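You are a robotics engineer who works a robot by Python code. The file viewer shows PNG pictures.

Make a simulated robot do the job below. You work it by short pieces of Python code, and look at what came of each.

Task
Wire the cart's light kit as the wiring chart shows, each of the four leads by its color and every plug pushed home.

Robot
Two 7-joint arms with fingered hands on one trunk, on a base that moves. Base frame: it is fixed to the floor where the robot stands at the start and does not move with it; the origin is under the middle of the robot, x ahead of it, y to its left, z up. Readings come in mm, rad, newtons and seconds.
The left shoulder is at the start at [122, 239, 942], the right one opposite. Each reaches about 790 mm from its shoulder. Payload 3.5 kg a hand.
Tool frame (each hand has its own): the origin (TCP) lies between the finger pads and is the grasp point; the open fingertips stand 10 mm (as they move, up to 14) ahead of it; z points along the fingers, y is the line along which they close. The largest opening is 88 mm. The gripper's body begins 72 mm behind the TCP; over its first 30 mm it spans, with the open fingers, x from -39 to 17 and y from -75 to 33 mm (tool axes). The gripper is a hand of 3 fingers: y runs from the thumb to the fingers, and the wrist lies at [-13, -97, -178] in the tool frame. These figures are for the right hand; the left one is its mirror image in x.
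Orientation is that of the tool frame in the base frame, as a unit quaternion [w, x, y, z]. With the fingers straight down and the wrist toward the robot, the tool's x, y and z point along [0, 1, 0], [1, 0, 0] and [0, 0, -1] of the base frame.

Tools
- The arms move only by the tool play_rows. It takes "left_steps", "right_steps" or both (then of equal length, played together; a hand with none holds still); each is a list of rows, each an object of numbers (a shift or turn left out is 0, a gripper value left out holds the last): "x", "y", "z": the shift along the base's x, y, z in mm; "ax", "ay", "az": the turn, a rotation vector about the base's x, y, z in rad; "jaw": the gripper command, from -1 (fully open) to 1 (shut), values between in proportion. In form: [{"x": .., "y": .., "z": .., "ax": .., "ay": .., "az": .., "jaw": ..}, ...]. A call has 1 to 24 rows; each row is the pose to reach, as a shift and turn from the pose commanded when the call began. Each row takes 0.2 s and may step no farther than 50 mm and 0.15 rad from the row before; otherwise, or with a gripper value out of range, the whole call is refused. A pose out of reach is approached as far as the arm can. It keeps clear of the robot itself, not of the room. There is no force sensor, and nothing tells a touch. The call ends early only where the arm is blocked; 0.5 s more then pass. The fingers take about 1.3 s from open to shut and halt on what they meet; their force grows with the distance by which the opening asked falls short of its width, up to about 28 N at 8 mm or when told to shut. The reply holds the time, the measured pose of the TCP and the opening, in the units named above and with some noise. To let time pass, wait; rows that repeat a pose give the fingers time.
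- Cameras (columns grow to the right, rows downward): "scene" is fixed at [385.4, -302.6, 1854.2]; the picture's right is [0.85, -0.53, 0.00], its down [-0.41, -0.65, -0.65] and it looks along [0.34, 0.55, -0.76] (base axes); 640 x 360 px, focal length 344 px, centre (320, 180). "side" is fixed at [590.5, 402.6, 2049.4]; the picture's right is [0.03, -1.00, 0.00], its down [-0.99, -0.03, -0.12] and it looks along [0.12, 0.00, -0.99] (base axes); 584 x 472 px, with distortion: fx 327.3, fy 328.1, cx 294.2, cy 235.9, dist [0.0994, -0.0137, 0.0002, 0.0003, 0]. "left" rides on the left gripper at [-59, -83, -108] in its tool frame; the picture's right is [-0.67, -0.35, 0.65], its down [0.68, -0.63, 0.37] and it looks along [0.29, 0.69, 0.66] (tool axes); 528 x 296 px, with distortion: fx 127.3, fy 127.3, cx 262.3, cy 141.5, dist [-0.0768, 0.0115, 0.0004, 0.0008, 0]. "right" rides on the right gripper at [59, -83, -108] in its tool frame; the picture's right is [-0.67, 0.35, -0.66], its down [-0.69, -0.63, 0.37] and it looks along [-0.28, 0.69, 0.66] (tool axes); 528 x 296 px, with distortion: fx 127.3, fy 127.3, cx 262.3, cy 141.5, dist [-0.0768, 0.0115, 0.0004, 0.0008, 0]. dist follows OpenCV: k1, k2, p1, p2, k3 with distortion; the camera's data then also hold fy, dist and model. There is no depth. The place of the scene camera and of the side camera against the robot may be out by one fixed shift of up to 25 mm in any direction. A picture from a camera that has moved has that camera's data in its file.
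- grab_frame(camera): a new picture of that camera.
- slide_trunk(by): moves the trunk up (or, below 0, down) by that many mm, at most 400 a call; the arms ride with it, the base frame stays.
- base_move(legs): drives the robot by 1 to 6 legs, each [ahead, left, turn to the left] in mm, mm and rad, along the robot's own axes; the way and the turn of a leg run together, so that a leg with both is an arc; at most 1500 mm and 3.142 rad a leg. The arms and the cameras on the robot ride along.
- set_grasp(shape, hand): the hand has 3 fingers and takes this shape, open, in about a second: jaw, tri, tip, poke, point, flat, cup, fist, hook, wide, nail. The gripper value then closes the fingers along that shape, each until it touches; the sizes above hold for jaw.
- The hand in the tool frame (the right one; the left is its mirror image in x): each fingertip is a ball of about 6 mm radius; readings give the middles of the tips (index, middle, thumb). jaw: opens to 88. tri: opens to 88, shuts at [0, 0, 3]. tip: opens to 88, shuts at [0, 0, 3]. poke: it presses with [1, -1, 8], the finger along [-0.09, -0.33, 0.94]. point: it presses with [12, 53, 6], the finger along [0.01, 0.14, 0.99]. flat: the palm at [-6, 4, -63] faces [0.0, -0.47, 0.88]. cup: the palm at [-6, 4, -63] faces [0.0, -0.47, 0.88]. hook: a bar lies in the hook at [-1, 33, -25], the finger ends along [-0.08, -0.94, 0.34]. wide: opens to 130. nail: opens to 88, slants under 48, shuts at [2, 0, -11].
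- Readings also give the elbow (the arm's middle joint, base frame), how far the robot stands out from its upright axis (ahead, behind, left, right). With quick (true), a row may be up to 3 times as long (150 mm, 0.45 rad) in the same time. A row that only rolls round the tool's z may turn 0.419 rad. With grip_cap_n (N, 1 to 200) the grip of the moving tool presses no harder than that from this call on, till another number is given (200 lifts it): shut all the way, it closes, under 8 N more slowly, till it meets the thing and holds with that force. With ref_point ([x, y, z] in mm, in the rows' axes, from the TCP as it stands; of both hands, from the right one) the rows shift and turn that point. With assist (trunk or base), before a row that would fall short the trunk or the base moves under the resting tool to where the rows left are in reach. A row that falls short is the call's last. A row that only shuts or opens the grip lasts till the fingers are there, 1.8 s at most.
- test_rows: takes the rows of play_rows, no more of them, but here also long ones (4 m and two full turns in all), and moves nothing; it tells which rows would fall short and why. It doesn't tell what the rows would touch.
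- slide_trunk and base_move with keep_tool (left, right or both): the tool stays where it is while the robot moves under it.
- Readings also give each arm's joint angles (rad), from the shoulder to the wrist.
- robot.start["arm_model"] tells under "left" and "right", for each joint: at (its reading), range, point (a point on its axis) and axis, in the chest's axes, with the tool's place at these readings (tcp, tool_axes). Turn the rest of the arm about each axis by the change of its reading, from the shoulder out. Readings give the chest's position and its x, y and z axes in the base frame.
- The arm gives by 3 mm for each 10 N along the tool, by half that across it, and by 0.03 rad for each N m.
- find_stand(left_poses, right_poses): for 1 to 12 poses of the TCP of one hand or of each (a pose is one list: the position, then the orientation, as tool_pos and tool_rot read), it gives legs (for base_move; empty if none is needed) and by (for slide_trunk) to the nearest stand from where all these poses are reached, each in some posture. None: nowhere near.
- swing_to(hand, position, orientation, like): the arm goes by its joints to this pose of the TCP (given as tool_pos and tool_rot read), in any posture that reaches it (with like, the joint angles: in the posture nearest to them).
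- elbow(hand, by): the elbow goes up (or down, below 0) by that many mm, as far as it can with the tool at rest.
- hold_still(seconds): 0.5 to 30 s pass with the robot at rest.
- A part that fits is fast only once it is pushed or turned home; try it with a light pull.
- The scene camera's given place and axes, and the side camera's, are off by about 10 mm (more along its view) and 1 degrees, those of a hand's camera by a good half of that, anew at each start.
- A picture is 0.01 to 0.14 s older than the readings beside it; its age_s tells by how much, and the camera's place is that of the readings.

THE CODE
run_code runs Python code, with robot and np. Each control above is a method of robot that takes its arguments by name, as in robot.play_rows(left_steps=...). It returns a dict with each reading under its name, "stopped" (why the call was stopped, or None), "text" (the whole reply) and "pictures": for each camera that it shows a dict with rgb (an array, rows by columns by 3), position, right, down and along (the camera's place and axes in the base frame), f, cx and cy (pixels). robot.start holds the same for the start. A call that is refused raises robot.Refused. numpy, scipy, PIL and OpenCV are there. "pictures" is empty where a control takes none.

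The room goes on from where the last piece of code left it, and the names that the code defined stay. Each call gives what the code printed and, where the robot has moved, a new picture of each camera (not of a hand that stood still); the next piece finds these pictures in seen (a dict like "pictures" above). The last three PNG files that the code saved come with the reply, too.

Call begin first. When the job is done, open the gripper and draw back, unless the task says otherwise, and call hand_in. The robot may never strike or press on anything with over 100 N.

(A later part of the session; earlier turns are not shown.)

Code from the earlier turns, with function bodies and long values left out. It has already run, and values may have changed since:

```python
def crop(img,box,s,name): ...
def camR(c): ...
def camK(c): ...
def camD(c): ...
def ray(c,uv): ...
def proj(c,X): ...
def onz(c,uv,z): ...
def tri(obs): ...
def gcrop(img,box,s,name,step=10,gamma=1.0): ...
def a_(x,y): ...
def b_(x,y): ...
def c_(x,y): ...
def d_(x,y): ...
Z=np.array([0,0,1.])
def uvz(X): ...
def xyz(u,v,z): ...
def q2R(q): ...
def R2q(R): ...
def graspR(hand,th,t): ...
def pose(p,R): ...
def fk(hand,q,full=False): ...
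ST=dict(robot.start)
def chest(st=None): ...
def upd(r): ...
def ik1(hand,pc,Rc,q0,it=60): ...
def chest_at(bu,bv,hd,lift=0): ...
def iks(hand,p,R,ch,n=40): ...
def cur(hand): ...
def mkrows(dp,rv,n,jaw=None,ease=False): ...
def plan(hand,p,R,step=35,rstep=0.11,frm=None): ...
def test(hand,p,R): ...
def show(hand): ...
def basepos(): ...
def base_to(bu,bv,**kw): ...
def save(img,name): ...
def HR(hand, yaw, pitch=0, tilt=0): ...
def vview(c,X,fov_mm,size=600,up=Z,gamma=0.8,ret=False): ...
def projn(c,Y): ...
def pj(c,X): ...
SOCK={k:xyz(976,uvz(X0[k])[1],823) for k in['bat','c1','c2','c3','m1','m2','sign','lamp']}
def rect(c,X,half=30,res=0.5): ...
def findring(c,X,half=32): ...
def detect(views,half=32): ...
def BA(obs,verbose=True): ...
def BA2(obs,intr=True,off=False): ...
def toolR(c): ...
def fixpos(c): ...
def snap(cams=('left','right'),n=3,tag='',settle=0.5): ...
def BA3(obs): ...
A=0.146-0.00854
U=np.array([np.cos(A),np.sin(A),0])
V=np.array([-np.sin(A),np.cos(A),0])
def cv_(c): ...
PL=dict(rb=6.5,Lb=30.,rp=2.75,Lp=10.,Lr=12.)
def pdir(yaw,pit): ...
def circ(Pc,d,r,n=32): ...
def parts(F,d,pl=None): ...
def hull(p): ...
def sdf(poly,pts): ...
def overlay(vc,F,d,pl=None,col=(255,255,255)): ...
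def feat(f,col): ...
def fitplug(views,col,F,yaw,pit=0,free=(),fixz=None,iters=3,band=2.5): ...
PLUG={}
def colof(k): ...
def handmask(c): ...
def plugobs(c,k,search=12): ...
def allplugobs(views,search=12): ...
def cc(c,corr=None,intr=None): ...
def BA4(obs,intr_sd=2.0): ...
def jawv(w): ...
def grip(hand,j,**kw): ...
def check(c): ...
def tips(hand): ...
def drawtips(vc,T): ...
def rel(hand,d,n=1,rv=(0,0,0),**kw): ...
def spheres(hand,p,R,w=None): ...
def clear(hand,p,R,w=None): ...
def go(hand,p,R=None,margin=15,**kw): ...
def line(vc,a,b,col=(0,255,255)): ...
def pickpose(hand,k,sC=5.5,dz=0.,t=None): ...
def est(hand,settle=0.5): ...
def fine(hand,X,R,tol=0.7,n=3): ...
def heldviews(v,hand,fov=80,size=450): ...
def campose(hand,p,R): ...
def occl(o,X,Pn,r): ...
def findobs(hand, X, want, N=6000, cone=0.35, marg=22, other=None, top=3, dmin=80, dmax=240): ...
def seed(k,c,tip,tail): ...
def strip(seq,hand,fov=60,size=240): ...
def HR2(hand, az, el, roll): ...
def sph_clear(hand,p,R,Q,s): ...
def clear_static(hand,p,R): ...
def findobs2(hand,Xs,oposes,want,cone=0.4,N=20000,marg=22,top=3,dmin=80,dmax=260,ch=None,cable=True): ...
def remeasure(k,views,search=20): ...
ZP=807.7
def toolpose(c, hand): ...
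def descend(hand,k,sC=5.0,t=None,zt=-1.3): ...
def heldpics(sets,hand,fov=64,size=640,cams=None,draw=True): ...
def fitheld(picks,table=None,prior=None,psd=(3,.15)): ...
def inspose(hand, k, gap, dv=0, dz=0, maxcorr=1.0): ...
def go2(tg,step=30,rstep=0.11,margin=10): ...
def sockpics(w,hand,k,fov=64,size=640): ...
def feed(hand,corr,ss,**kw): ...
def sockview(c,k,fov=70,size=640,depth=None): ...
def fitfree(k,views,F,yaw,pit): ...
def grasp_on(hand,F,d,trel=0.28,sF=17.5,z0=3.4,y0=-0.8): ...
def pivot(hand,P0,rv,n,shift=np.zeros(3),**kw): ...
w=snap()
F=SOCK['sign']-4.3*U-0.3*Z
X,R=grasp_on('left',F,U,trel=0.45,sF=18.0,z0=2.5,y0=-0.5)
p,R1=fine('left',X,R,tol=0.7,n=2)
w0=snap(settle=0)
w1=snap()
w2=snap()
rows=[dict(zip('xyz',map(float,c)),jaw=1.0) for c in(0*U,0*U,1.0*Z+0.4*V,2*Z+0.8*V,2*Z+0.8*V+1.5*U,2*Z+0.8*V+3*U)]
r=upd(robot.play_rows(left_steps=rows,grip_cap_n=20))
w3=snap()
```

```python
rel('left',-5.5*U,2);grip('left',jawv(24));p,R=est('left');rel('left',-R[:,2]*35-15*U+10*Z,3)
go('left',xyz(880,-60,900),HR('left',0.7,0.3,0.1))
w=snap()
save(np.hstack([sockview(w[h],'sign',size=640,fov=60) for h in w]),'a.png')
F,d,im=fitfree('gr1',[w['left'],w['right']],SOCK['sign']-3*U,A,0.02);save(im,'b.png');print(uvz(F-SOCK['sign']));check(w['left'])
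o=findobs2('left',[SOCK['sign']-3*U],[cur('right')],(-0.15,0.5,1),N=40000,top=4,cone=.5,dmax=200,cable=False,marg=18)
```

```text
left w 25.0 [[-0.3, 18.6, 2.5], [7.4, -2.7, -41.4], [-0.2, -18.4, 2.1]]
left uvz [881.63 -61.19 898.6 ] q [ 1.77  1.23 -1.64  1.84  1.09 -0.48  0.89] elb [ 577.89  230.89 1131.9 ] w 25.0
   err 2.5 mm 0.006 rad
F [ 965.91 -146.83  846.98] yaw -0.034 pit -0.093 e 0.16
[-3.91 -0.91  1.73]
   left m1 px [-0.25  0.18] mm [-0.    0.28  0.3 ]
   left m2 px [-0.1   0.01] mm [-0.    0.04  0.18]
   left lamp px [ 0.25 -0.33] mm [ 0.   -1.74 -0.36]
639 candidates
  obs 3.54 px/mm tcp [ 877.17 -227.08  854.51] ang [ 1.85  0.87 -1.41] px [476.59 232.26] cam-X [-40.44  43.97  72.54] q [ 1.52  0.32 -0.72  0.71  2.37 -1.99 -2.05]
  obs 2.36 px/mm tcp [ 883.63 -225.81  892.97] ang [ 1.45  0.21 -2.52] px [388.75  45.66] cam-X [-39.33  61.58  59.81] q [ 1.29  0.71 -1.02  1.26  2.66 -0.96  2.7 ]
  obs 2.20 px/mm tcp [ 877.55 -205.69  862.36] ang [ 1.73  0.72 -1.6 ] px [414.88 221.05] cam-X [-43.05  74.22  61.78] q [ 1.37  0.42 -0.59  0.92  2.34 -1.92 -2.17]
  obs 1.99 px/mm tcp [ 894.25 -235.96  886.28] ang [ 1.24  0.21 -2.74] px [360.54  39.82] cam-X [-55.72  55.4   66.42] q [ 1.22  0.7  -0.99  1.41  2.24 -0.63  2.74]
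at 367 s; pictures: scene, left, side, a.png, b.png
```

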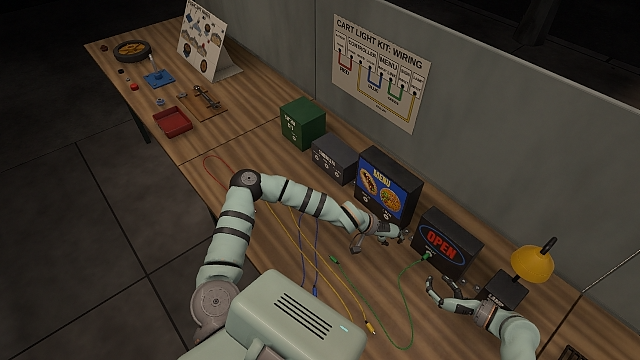

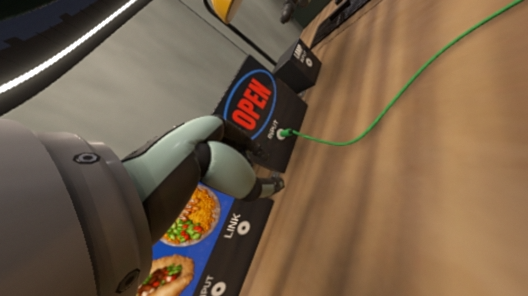

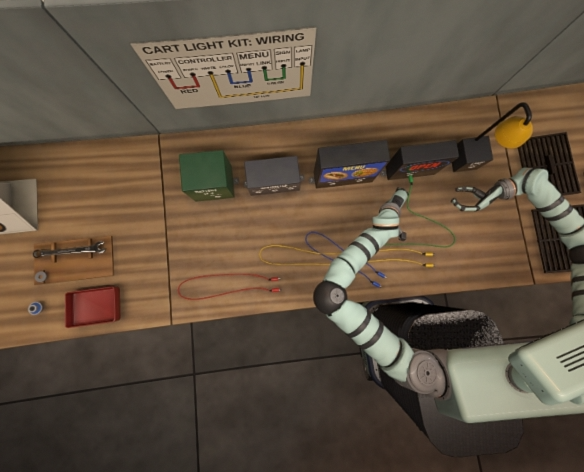

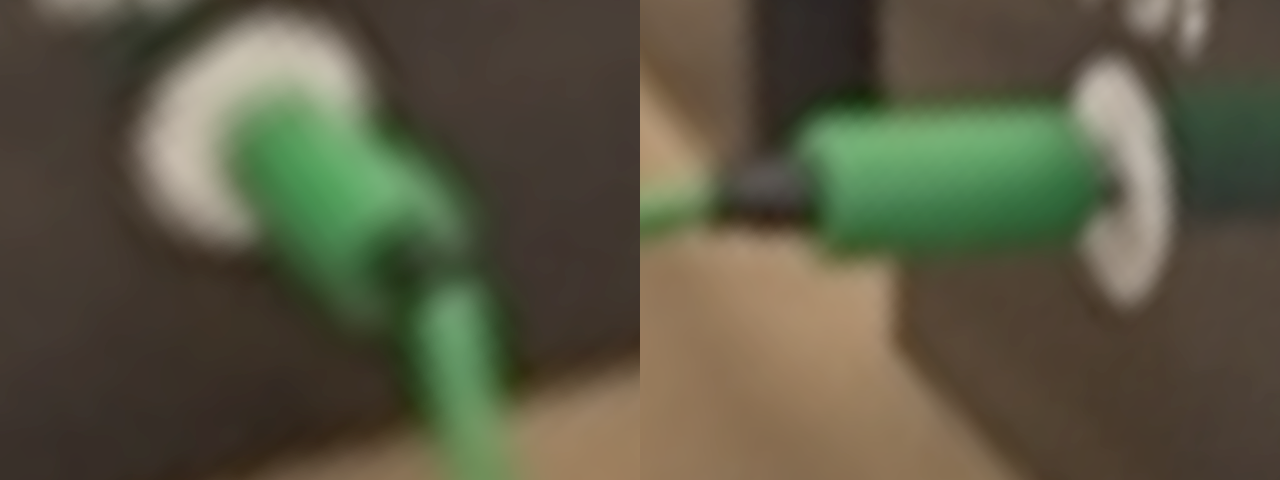

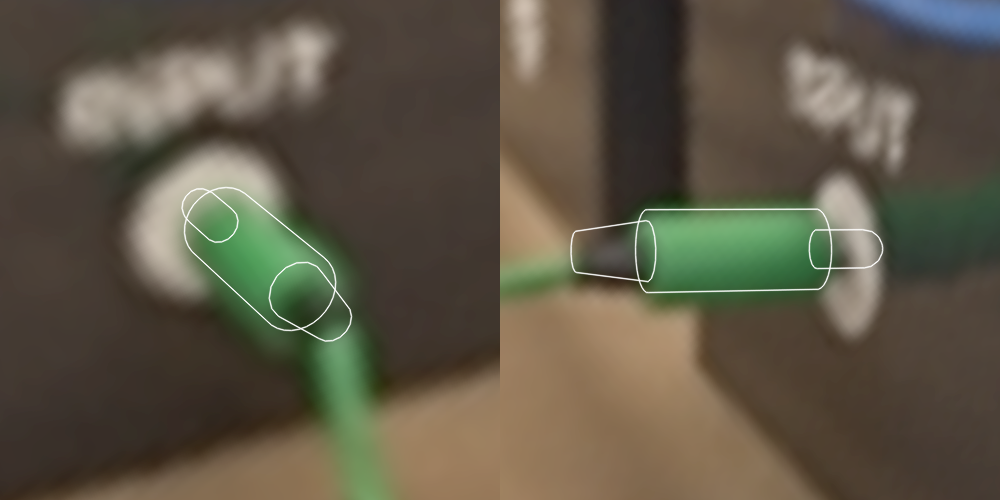

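```python
go('right',xyz(800,-400,980),HR2('right',1.2,0.6,-0.6))
go('left',xyz(860,-170,900),HR2('left',1.6,0.72,-0.8))
go('left',xyz(877,-210,865),HR2('left',1.75,0.74,-1.55))
w=snap(('left',),n=5)
save(np.hstack([sockview(w['left'],'sign',size=640,fov=56),sockview(w['left'],'sign',size=640,fov=56,depth=6.5)]),'a.png');print(uvz(w['left']['position']-SOCK['sign']))
```

```text
right uvz [ 800.33 -400.04  978.3 ] q [ 1.04  1.41 -0.61  1.84  2.59 -1.01 -1.15] elb [ 508.6 -710.8 1059. ] w 26.9
   err 1.7 mm 0.005 rad
left uvz [ 858.18 -168.69  899.5 ] q [ 2.1   0.75 -2.2   1.24 -0.02  1.13  0.27] elb [ 640.46   92.81 1175.2 ] w 25.0
   err 2.3 mm 0.004 rad
left uvz [ 878.59 -210.88  865.8 ] q [ 1.94  0.55 -2.07  0.91 -0.38  1.39 -0.48] elb [ 659.76   49.16 1119.7 ] w 25.0
   err 2.0 mm 0.003 rad
[-45.25  68.43  67.99]
at 376 s; pictures: scene, right, left, side, a.png
```

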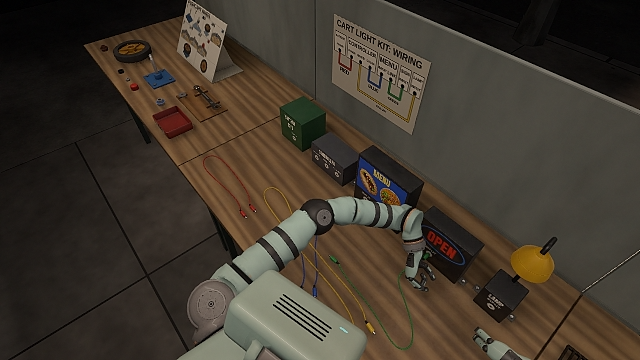

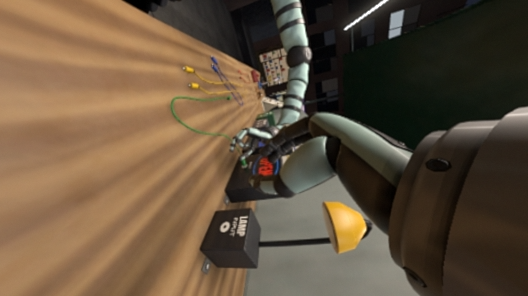

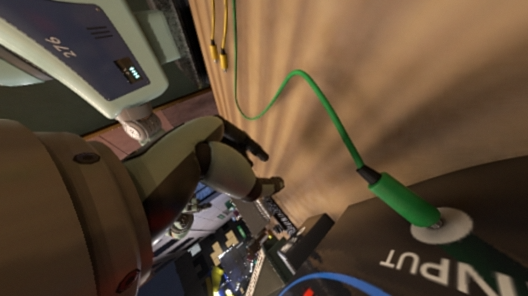

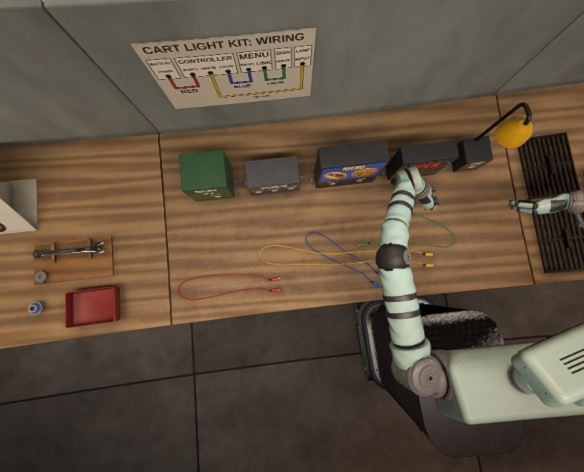

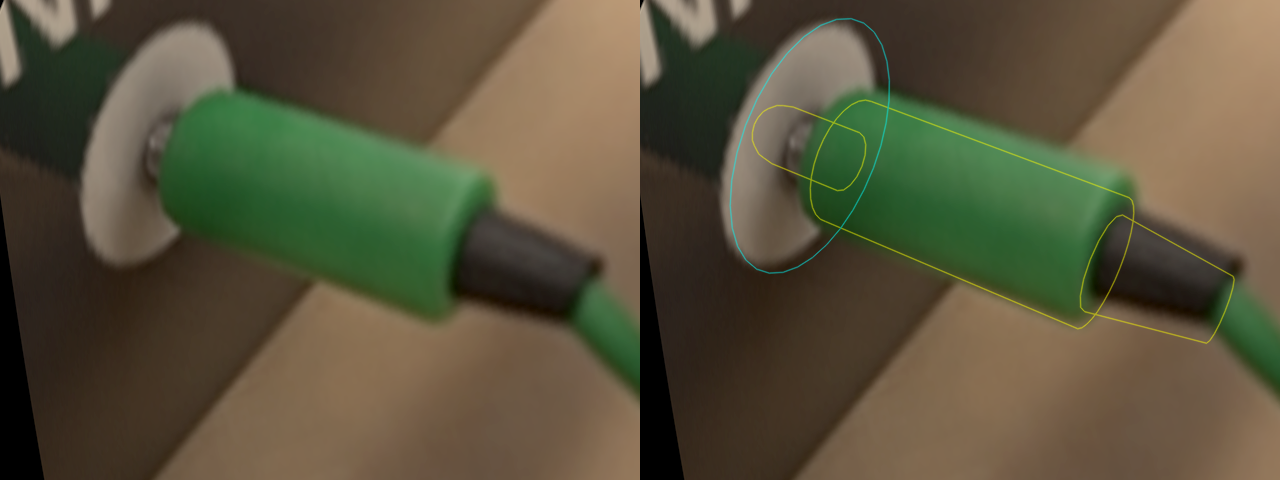

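```python
PL.update(rb=6.0)
print(ST['chest position'],ST['robot x, y, heading'])
go('left',xyz(830,-170,930),HR2('left',1.6,0.72,-0.8))
go('left',xyz(800,-100,1000),graspR('left',A,0.45))
def refamily(hand):
    if ST[hand+'_joint angles'][5]>0:
        p,R=cur(hand);upd(robot.swing_to(hand=hand,position=[float(a) for a in p],orientation=R2q(R),like=[1.5,1.1,-0.9,1.6,2.1,-1.2,-0.6]));show(hand)
refamily('left');print(ST['chest position'],ST['robot x, y, heading'])
```

```text
[332.2, -166.4, 1072.8] [286.8, -169.9, 0.149]
left uvz [ 826.34 -167.51  928.1 ] q [ 2.21  0.85 -2.23  1.45  0.01  1.04  0.31] elb [ 622.61  114.87 1205.9 ] w 25.0
   err 4.8 mm 0.002 rad
left uvz [ 800.94 -100.8  1000.8 ] q [ 2.71  1.04 -2.51  1.92 -0.1   0.39  1.36] elb [ 527.22  143.41 1307.1 ] w 25.0
   err 1.5 mm 0.005 rad
left uvz [ 801.24 -100.84 1000.8 ] q [ 1.57  1.19 -0.93  1.93  2.01 -1.2  -0.27] elb [ 582.37  232.59 1101.5 ] w 24.6
[333.5, -166.0, 1068.5] [286.8, -169.9, 0.149]
at 382 s; pictures: scene, left, side
```

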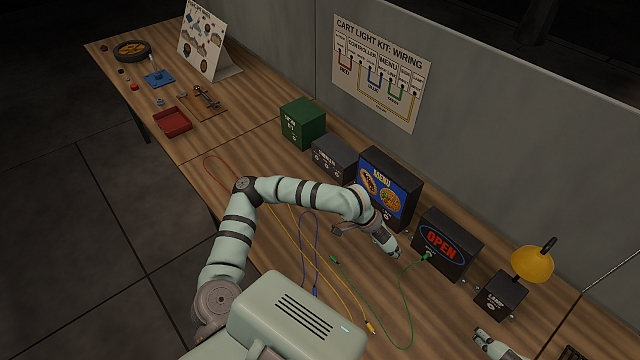

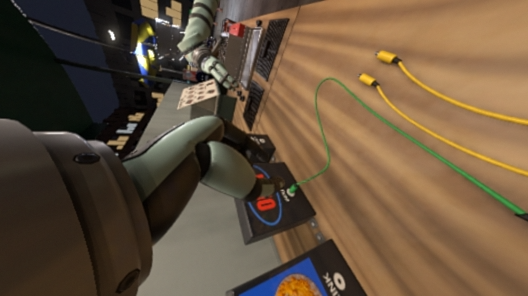

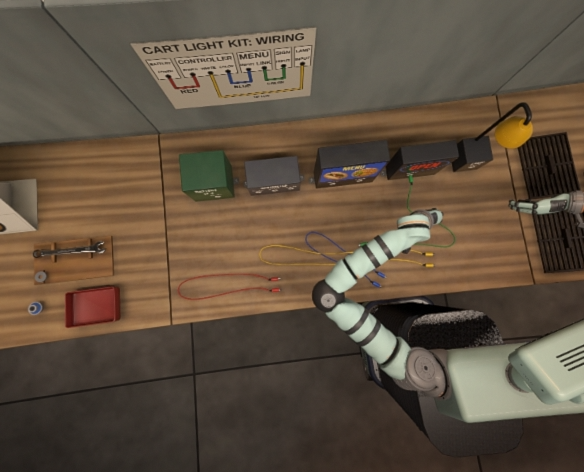

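```python
go('right',xyz(855,-235,950),HR2('right',1.6,0.25,-1.45))
F=SOCK['sign']-3.4*U
X,R=grasp_on('left',F,U,trel=0.6,sF=18.0,z0=2.3,y0=-0.5);print(uvz(X))
go('left',X+22*Z-5*U,R,margin=3);fine('left',X+22*Z-5*U,R,n=1)
p,R1=est('left',0);rel('left',X-p,3);p0,R1=fine('left',X,R,tol=0.6,n=3)
ws=[snap(settle=0)]
grip('left',1.0,grip_cap_n=200);ws.append(snap());print(ST['left_grip_width'],ST['left_fingertips'],uvz(toolpose(ws[-1],'left')[0]-p0),ST['chest position'])
for i in range(2):
    feed('left',0*Z,(2,4));ws.append(snap());print(4*i+4,ST['left_grip_width'],ST['left_fingertips'],uvz(toolpose(ws[-1],'left')[0]-p0),ST['chest position'])
save(np.vstack([np.hstack([sockview(w[h],'sign',depth=10,size=480) for h in w]) for w in ws]),'a.png')
```

```text
right uvz [ 852.4 -233.1  950.1] q [ 1.15  0.68 -0.51  1.34  2.63 -1.49 -2.15] elb [ 612.19 -564.01  947.7 ] w 26.9
   err 3.2 mm 0.001 rad
[ 948.42 -146.42  847.14]
left uvz [ 943.17 -144.7   869.  ] q [ 1.41  0.73 -0.97  1.33  1.69 -0.95 -0.76] elb [ 633.3   141.76 1006.9 ] w 24.6
   err 1.7 mm 0.007 rad
fine 1 [ 0.29 -1.24  1.31] [-5.27 -2.56 -0.32]
fine 3 [ 0.75 -0.1   0.76] [ 8.98 -2.8  -1.07]
left w 8.2 [[-1.0, 10.0, 3.5], [7.1, -3.4, -46.5], [-0.2, -8.7, 2.3]]
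8.2 [[-1.0, 10.0, 3.5], [6.4, -2.2, -49.9], [-0.2, -8.7, 2.3]] [ 0.25  1.74 -1.01] [333.5, -166.0, 1071.1]
4 8.3 [[-1.0, 10.0, 3.5], [6.4, -2.2, -49.9], [-1.3, -8.9, 2.4]] [ 2.01  0.08 -0.34] [331.9, -166.0, 1070.4]
8 8.3 [[-1.4, 9.3, 3.1], [6.4, -2.2, -49.9], [-2.5, -9.4, 1.9]] [ 3.29 -0.74  0.65] [330.0, -166.7, 1071.3]
at 398 s; pictures: scene, right, left, side, a.png
```

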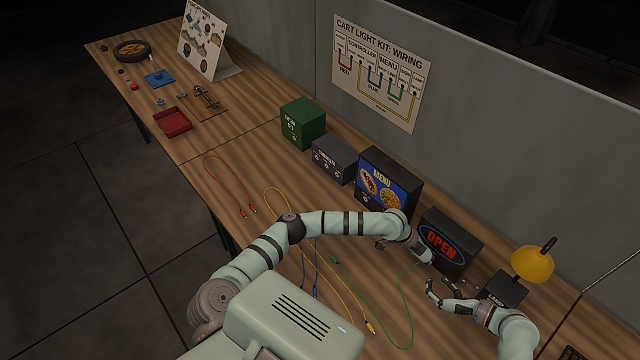

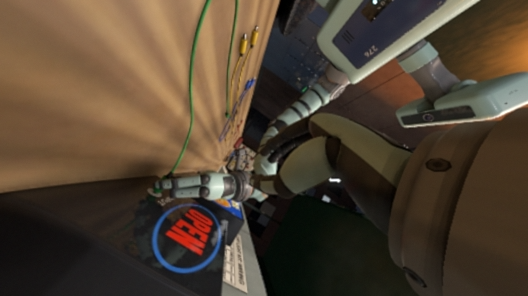

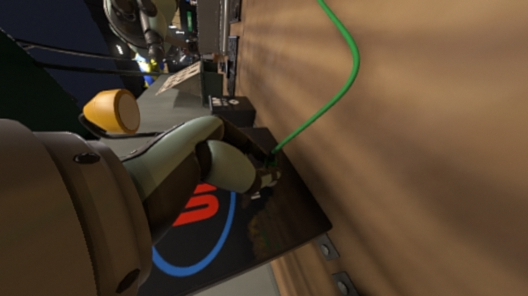

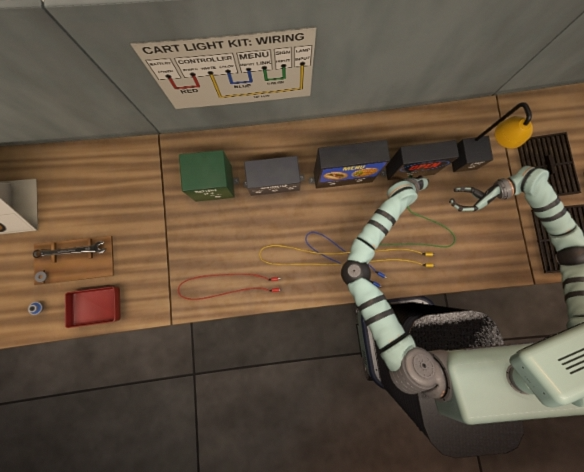

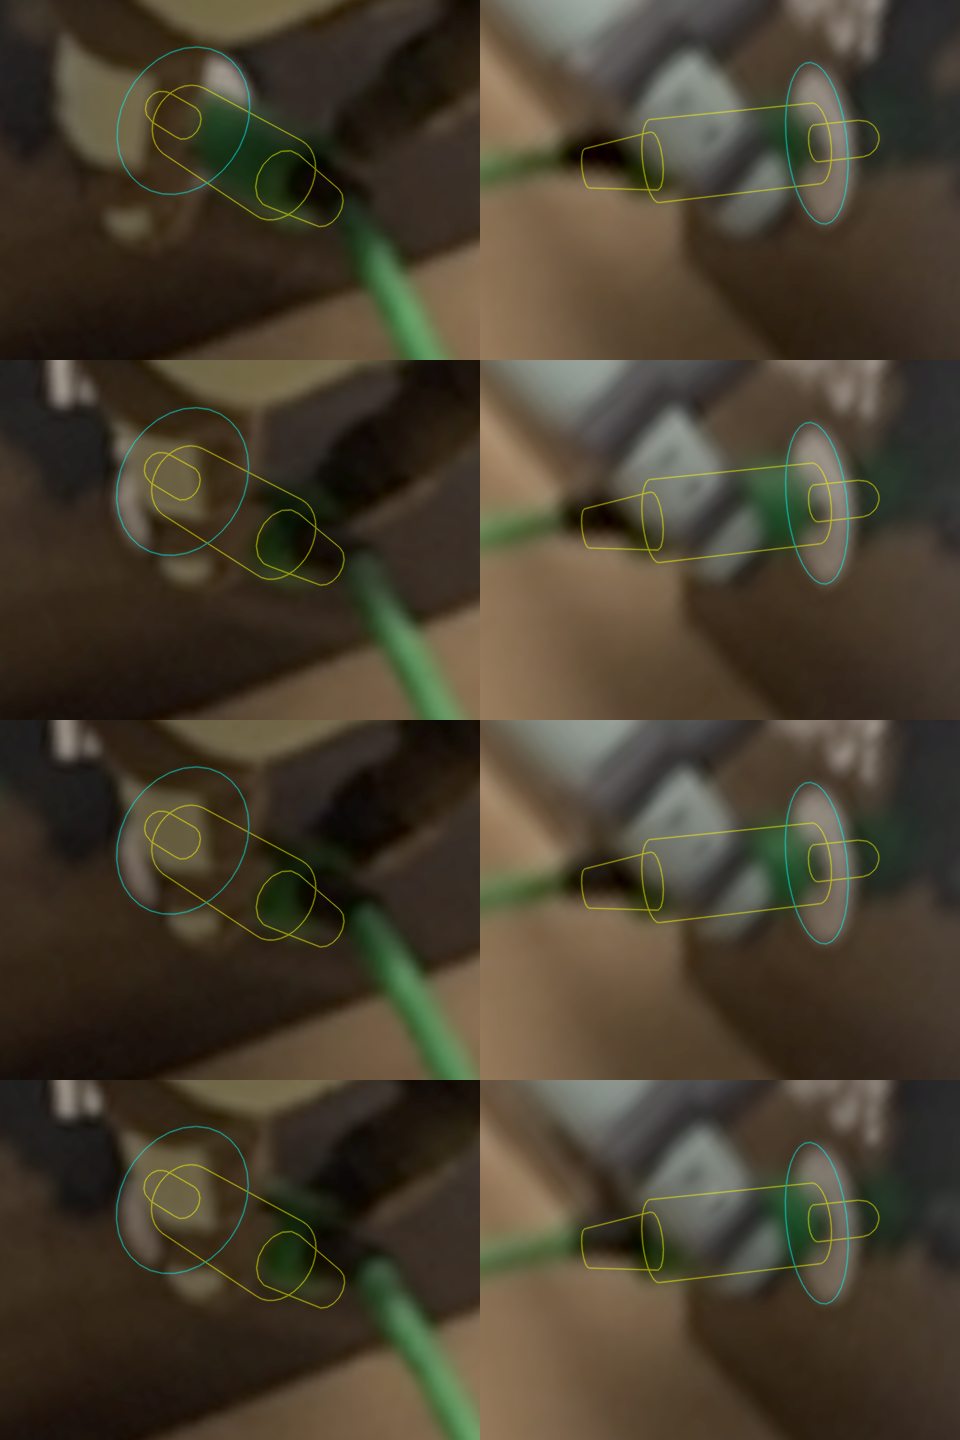

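```python
ws=[ws[-1]]
for c,ss in((2.0*V-1.2*Z,(0,1,2)),(0*Z,(1.5,3)),(0*Z,(1.5,3))):
    feed('left',c,ss);ws.append(snap());print(ST['left_grip_width'],ST['left_fingertips'],uvz(toolpose(ws[-1],'left')[0]-p0),ST['chest position'])
save(np.vstack([np.hstack([sockview(w[h],'sign',depth=10,size=480) for h in w]) for w in ws]),'a.png')
```

```text
8.2 [[-1.4, 9.3, 3.1], [6.4, -2.2, -49.9], [-1.9, -9.1, 2.1]] [ 4.93  0.87 -0.83] [330.5, -167.0, 1071.2]
8.2 [[-1.7, 8.7, 3.3], [6.4, -2.2, -49.9], [-1.9, -9.1, 2.1]] [ 7.03  1.09 -0.62] [329.5, -165.5, 1071.2]
8.3 [[-0.4, 8.5, 2.4], [6.4, -2.2, -49.9], [-4.5, -9.7, 1.4]] [ 9.47  0.95 -0.99] [328.5, -166.4, 1070.8]
at 402 s; pictures: scene, left, side, a.png
```

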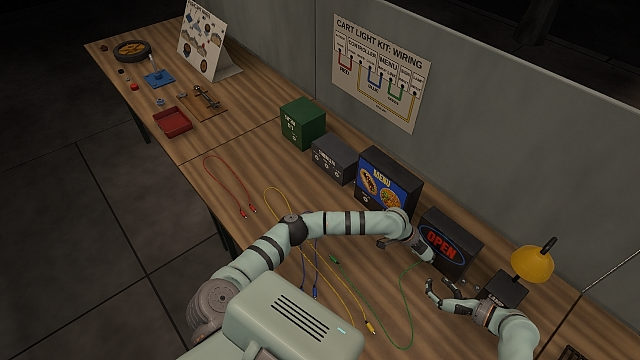

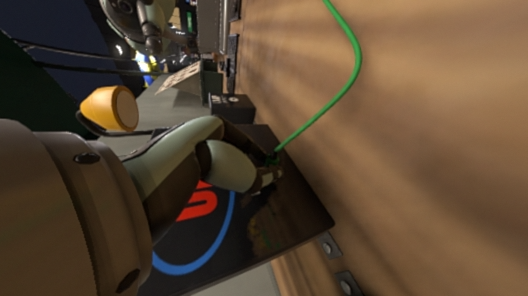

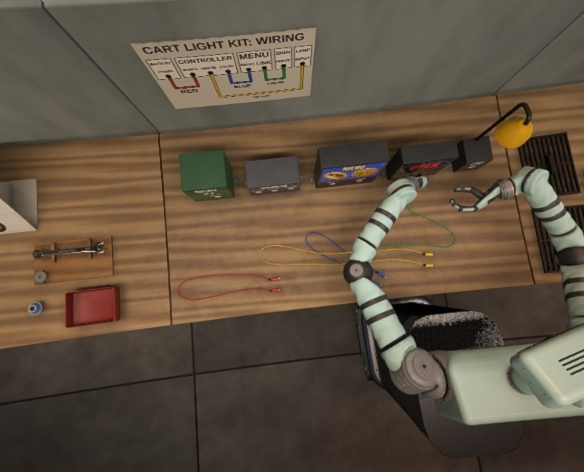

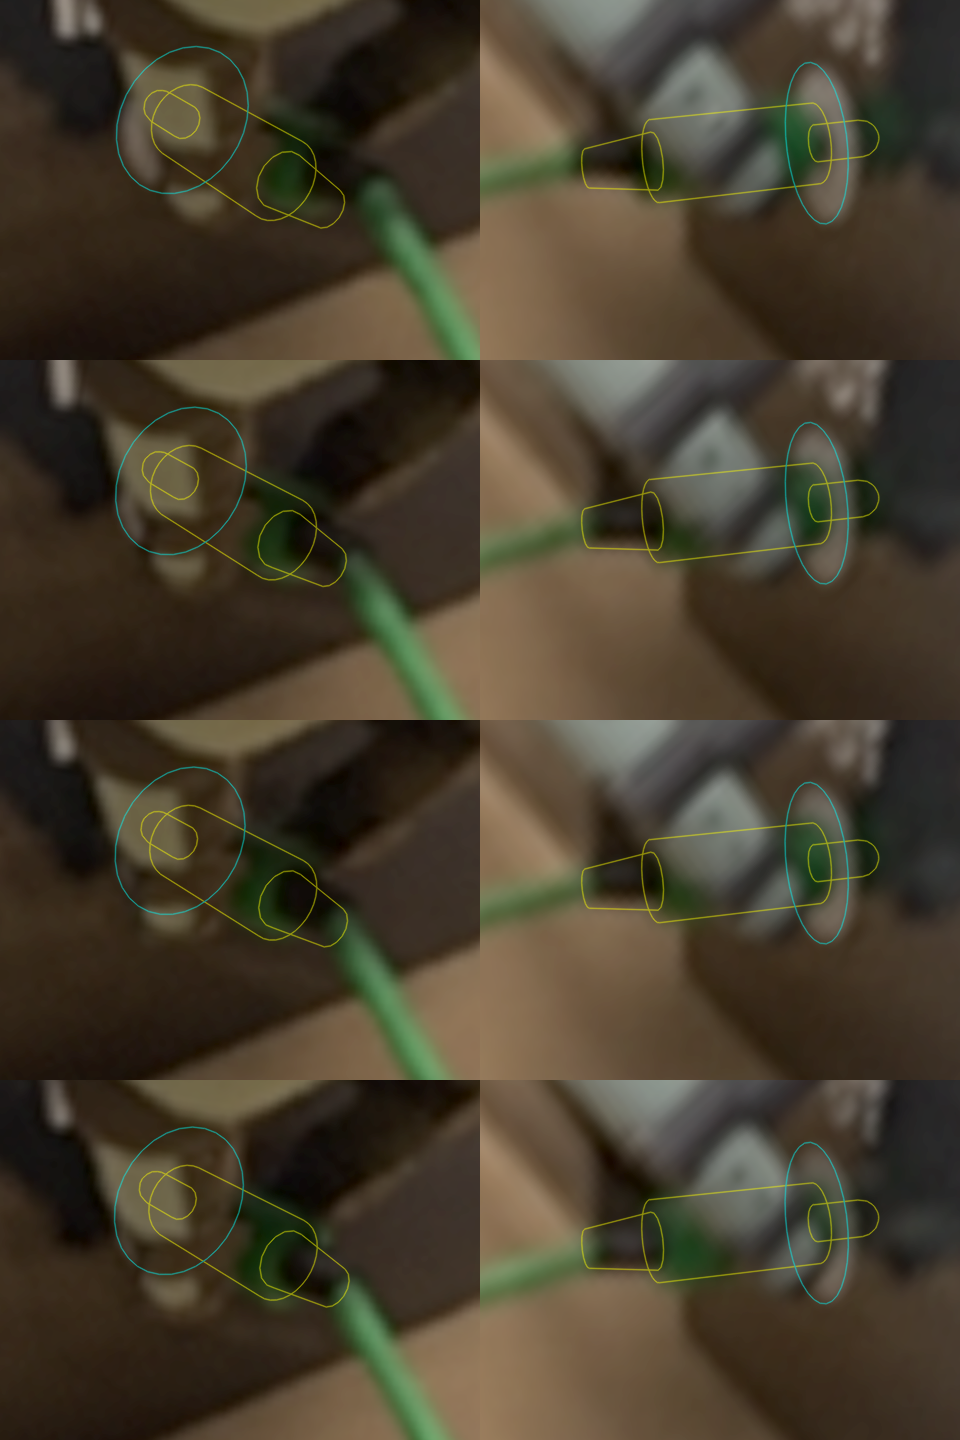

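```python
rel('left',-8*U,3)
grip('left',1.0,grip_cap_n=2);wa=snap();rel('left',-4*U,2);wb=snap()
grip('left',jawv(24));p,R=est('left');rel('left',-R[:,2]*35-10*U+15*Z,3)
go('left',xyz(830,-20,930),HR('left',1.0,0.0,0.3))
go('right',xyz(877,-110,880),HR2('right',1.72,0.6,-1.55))
w=snap(('right',),n=5)
save(np.hstack([sockview(w['right'],'sign',size=640,fov=56),sockview(w['right'],'sign',size=640,fov=56,depth=10)]),'a.png');print(uvz(w['right']['position']-SOCK['sign']))
save(np.vstack([np.hstack([sockview(w[h],'sign',depth=10,size=480) for h in w]) for w in (wa,wb)]),'b.png')
```

```text
left w 9.7 [[0.9, 10.7, 2.7], [6.4, -2.2, -49.9], [-3.3, -8.5, 2.0]]
left w 22.1 [[-0.7, 18.3, 3.2], [6.6, -3.4, -40.6], [0.5, -17.0, 3.0]]
left uvz [830.17 -19.44 929.5 ] q [ 1.43  1.28 -0.99  1.93  1.69 -1.16  0.25] elb [ 555.    258.79 1083.7 ] w 22.6
   err 0.8 mm 0.006 rad
right uvz [ 876.66 -107.34  882.  ] q [ 1.49  0.3  -0.73  0.79  2.4  -1.66 -2.24] elb [ 656.65 -422.16  994.7 ] w 26.9
   err 3.3 mm 0.006 rad
[ -49.75 -102.58   63.88]
at 412 s; pictures: scene, right, left, side, a.png, b.png
```

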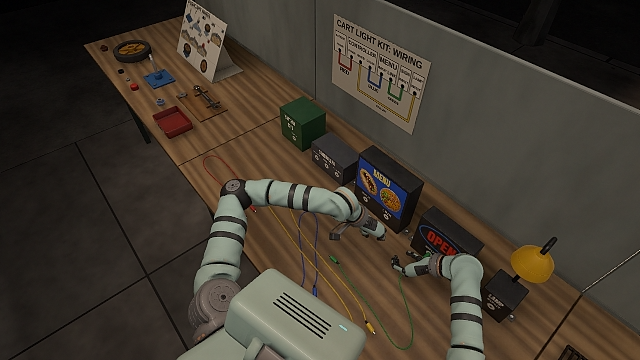

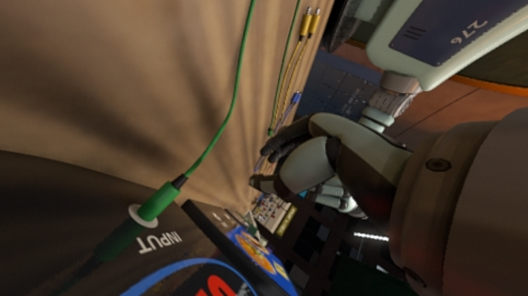

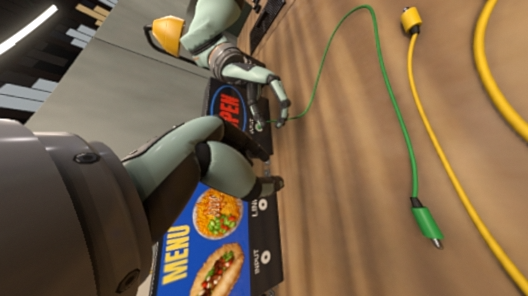

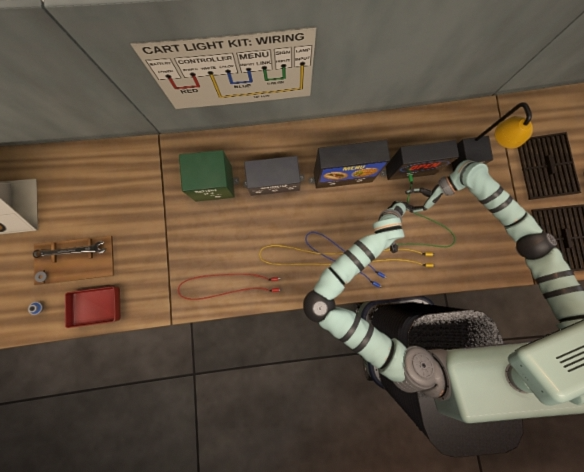

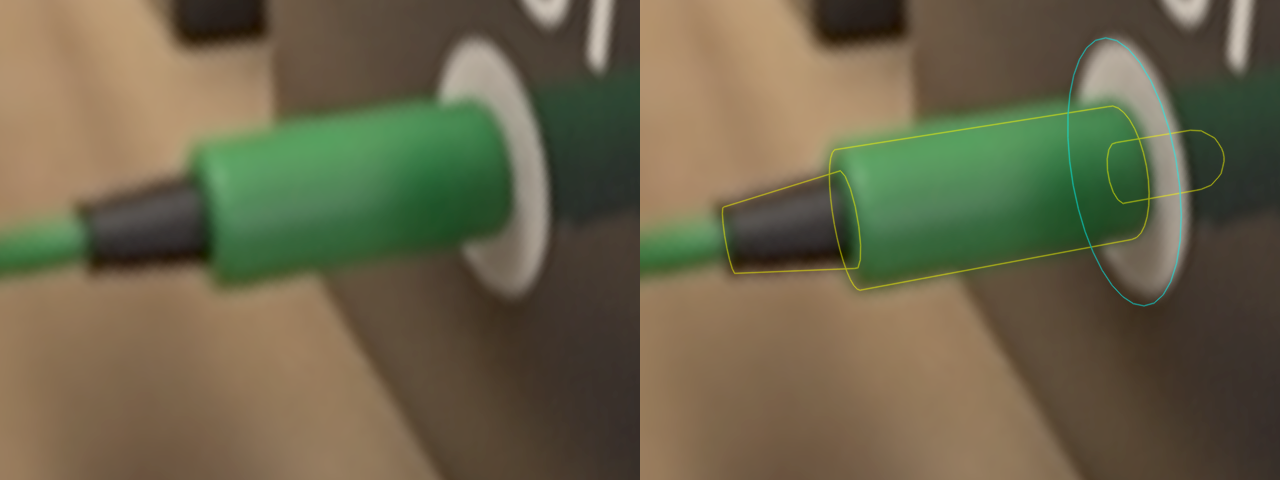

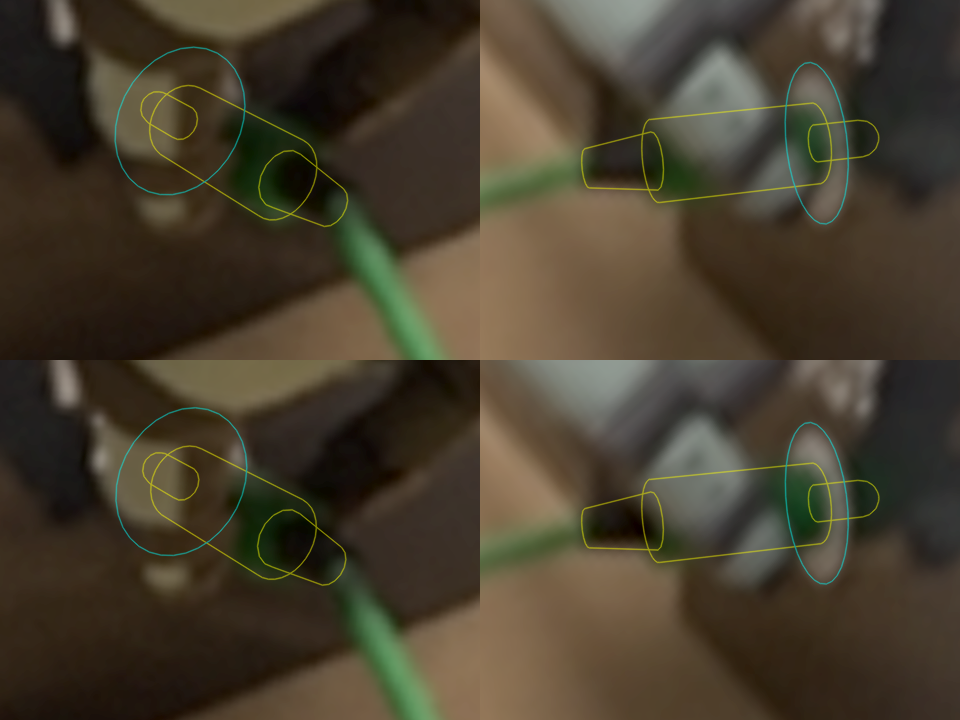

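```python
go('right',xyz(800,-300,970),HR2('right',1.4,0.6,-1.0))
go('left',xyz(760,-100,930),HR('left',0.3,0.0,0.4))
base_to(260,-60)
def tippose(hand,k,t=0.5,sF=18.,dz=0.):
    p=PLUG[k];d=pdir(p['yaw'],0);F=np.array(p['C2'])+12.5*d;F[2]=ZP+dz
    return grasp_on(hand,F,d,trel=t,sF=sF,z0=3.0,y0=-0.3)
X,R=tippose('left','gr2');print(uvz(X))
go('left',X+45*Z,R)
v=snap();save(remeasure('gr2',[v['left']],25),'a.png');check(v['left'])
```

```text
right uvz [ 800.64 -300.75  971.3 ] q [ 1.19  1.09 -0.64  1.78  2.45 -1.22 -1.36] elb [ 575.86 -655.9  1016.2 ] w 26.9
   err 1.6 mm 0.004 rad
left uvz [ 760.79 -102.82  931.9 ] q [ 1.81  0.94 -1.35  2.18  1.63 -2.01  1.86] elb [ 628.1  155.3 1127.7] w 22.6
   err 3.5 mm 0.004 rad
base [260.72 -64.53   0.02]
[738.3   41.68 810.33]
left uvz [738.34  40.71 856.3 ] q [ 1.93  0.67 -1.68  2.03  1.85 -2.22  2.48] elb [ 653.65  227.58 1131.3 ] w 22.6
   err 1.4 mm 0.005 rad
gr2 1 views [737.5   48.86 807.67] yaw 1.633 e 0.17 moved [-0.01  1.73 -1.73] -0.029
   left m1 px [0.14 0.21] mm [-0.    0.69 -0.51]
   left m2 px [0.13 0.44] mm [ 0.    0.97 -0.51]
   left gr2 px [-0.07  0.33] mm [-1.08 -1.09  1.53] 0.93
at 420 s; pictures: scene, right, left, side, a.png
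```

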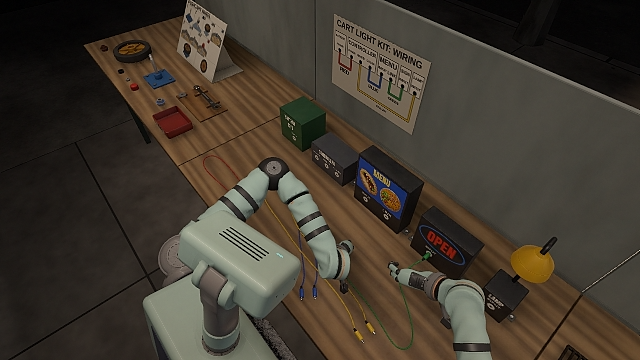

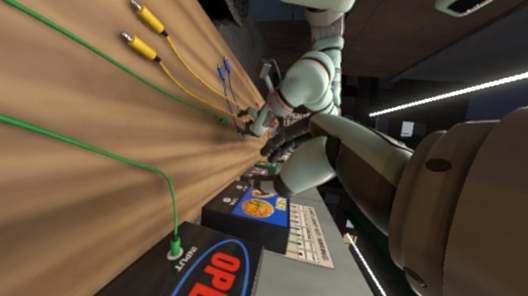

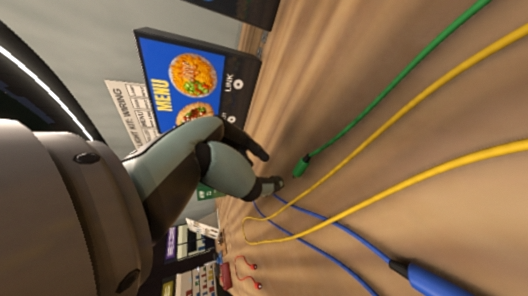

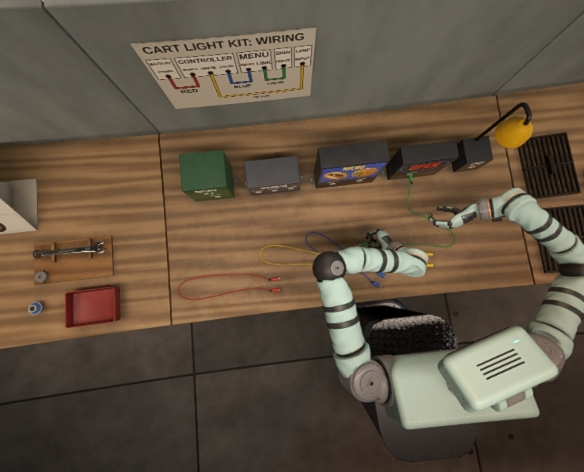

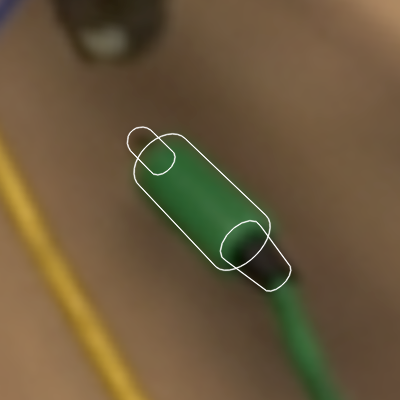

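```python
go('right',xyz(895,25,965),HR2('right',1.33,0.12,-0.9))
PLUG['gr2']['C2']=xyz(737.5,48,ZP);PLUG['gr2']['yaw']=A+1.65
def descend2(hand,k,t=0.5,sF=18.):
    X,R=tippose(hand,k,t,sF)
    go(hand,X+12*Z,R,step=20,margin=2,quiet=True);p,_=fine(hand,X+12*Z,R,n=2)
    rel(hand,X+3.5*Z-p,2);p,_=est(hand)
    rel(hand,X-p-0.6*Z,2);p,_=est(hand);print('at',uvz(p-X),np.array([uvz(t)[2] for t in tips(hand)]))
    return X,R
X,R=descend2('left','gr2')
grip('left',1.0,grip_cap_n=4);va=snap();print(ST['time'],ST['left_grip_width'],ST['left_fingertips'])
rel('left',12*Z,3);vb=snap();print(ST['time'],ST['left_grip_width'],ST['left_fingertips'])
vc_=snap(settle=3);print(ST['time'],ST['left_grip_width'],ST['left_fingertips'])
save(heldpics([va,vb,vc_],'left',size=560),'a.png')
```

```text
right uvz [894.7   27.46 962.6 ] q [ 1.22  0.42 -0.56  1.25  2.31 -0.92 -1.76] elb [ 630.22 -338.05  929.2 ] w 26.9
   err 3.4 mm 0.006 rad
fine 2 [-0.35  0.56 -0.35] [-1.39  0.37 -1.35]
at [ 0.48 -0.08 -0.02] [806.7  848.13 807.99]
left w 2.6 [[0.5, 11.9, 4.9], [6.8, -2.2, -40.0], [-0.5, -11.6, 2.5]]
428.6 7.0 [[-0.8, 11.4, 3.7], [7.1, -3.8, -42.8], [-0.6, -11.0, 2.4]]
430.2 6.8 [[-0.7, 9.3, 4.2], [6.6, -3.5, -46.0], [0.6, -13.0, 2.8]]
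433.2 6.8 [[-0.7, 9.3, 4.2], [6.6, -3.5, -46.0], [0.6, -13.0, 2.8]]
at 433 s; pictures: scene, right, left, side, a.png
```

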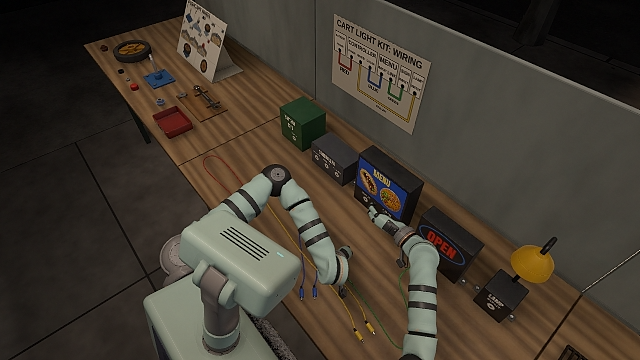

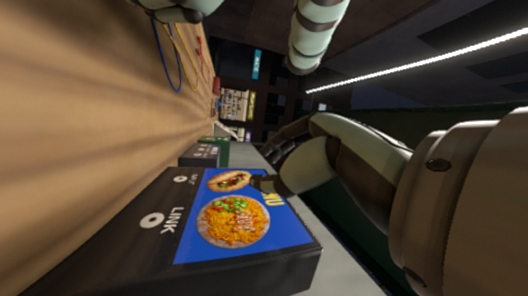

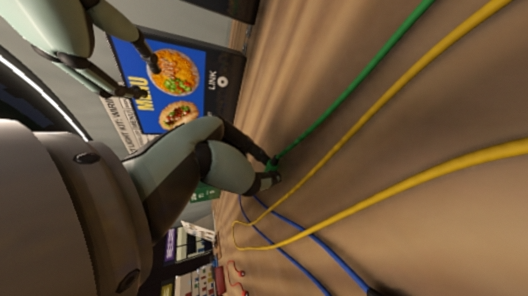

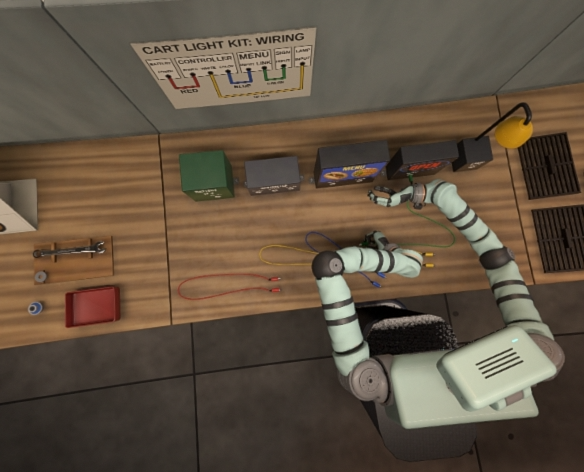

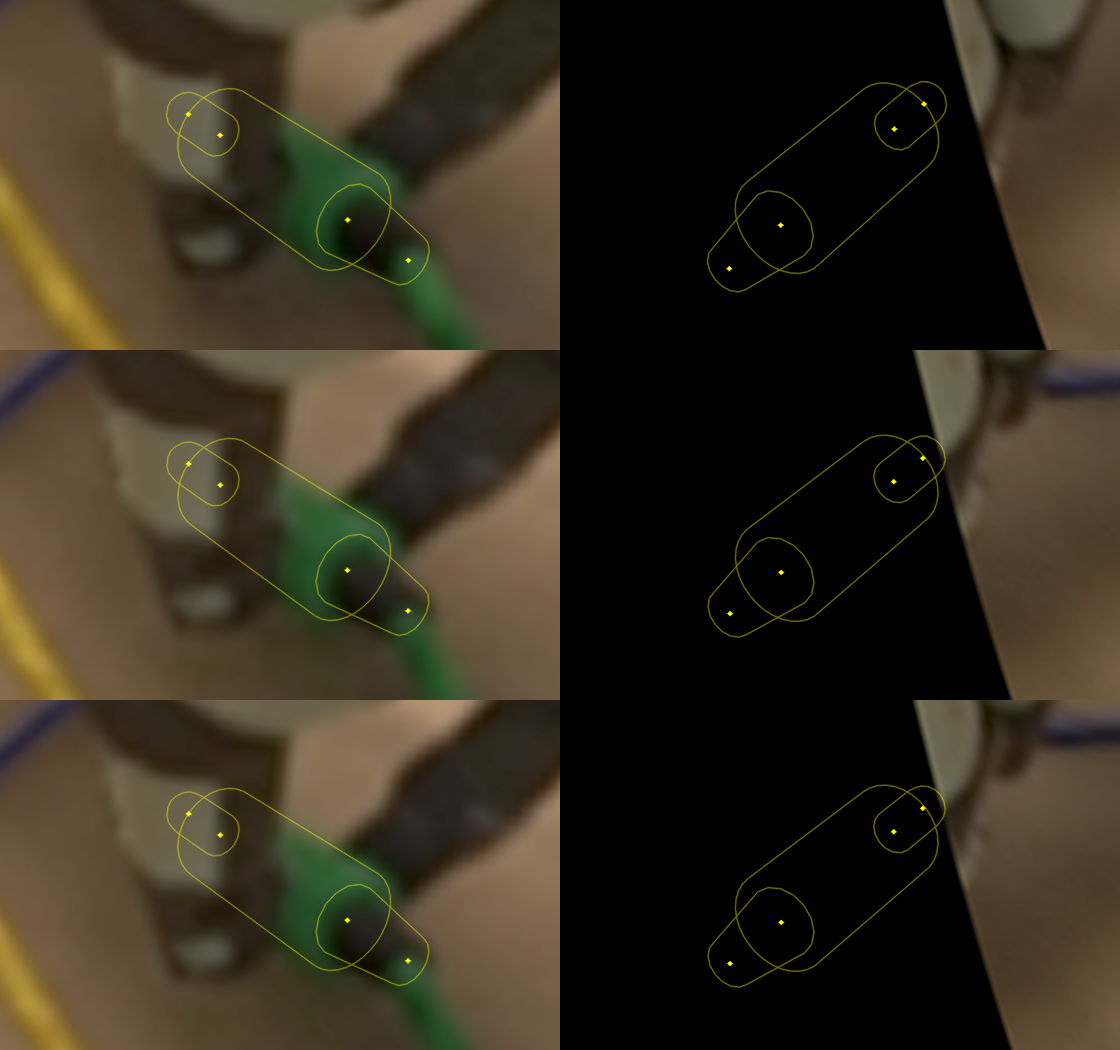

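```python
T2=0.5
go('left',xyz(790,70,840),graspR('left',A+0.8,T2),step=20,rstep=.1,margin=2)
go('left',xyz(830,80,848),graspR('left',A,T2),step=20,rstep=.1,margin=10)
va=snap();print(ST['time'],ST['left_grip_width'],ST['left_fingertips'])
save(heldpics([va],'left'),'a.png')
```

```text
left uvz [789.32  70.61 841.8 ] q [ 1.61  1.07 -1.49  2.18  1.01 -1.38  1.19] elb [ 602.06  355.96 1080.2 ] w 5.5
   err 2.0 mm 0.004 rad
left uvz [829.84  79.64 848.5 ] q [ 1.72  1.22 -1.67  1.86  1.83 -0.45 -0.71] elb [ 577.86  378.08 1119.  ] w 9.2
   err 0.6 mm 0.007 rad
438.2 9.2 [[-0.1, 9.5, 4.2], [7.7, -3.0, -45.0], [-0.3, -11.3, 1.7]]
at 438 s; pictures: scene, left, side, a.png
```

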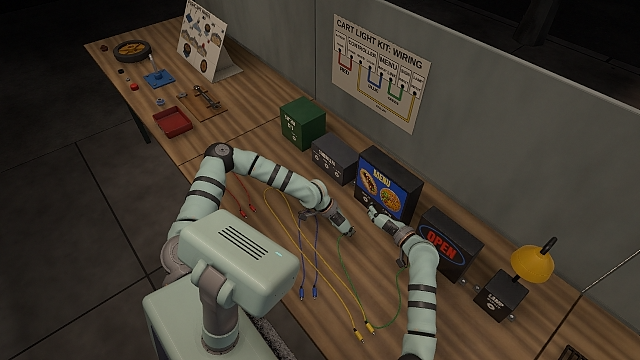

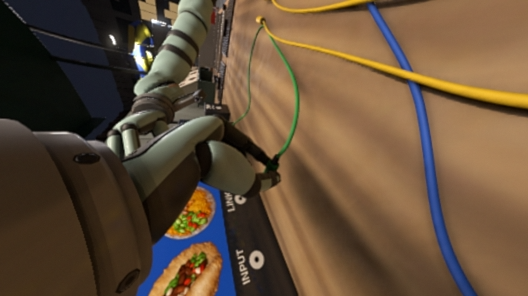

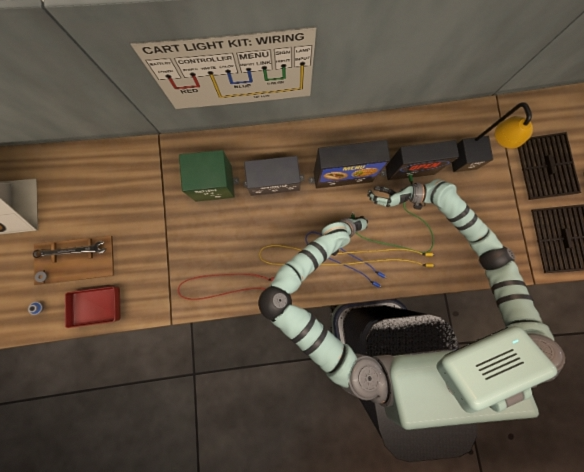

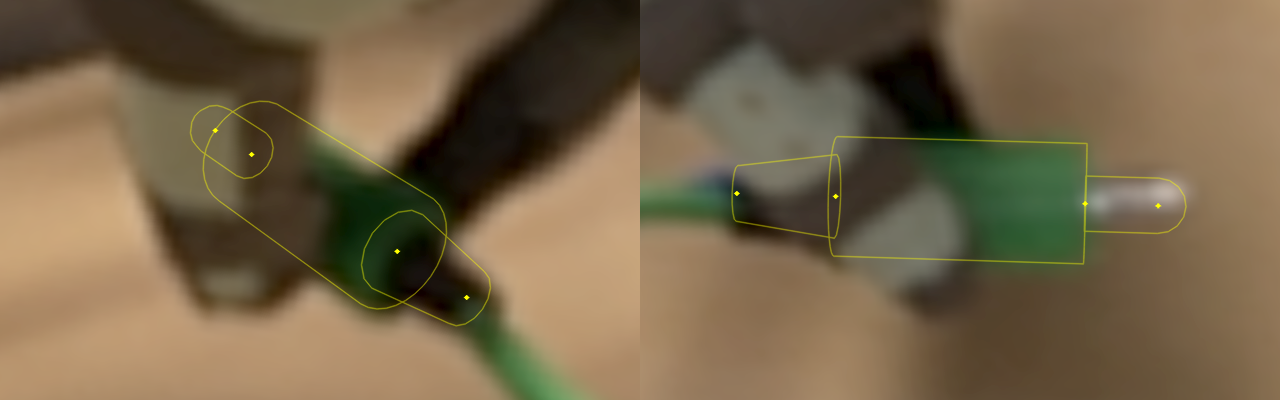

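```python
go('left',xyz(795,50,855),graspR('left',A-0.5,T2),step=22,rstep=.11,margin=10)
vb=snap();print(ST['time'],ST['left_grip_width'],ST['left_fingertips'])
save(heldpics([va,vb],'left'),'a.png')
```

```text
left uvz [796.19  51.69 854.  ] q [ 1.53  1.16 -1.38  1.77  2.4  -0.85 -1.42] elb [ 581.07  378.65 1080.8 ] w 9.2
   err 2.3 mm 0.006 rad
440.2 8.8 [[-0.4, 9.5, 4.5], [7.7, -3.0, -45.0], [-0.3, -11.3, 1.7]]
at 440 s; pictures: scene, left, side, a.png
```

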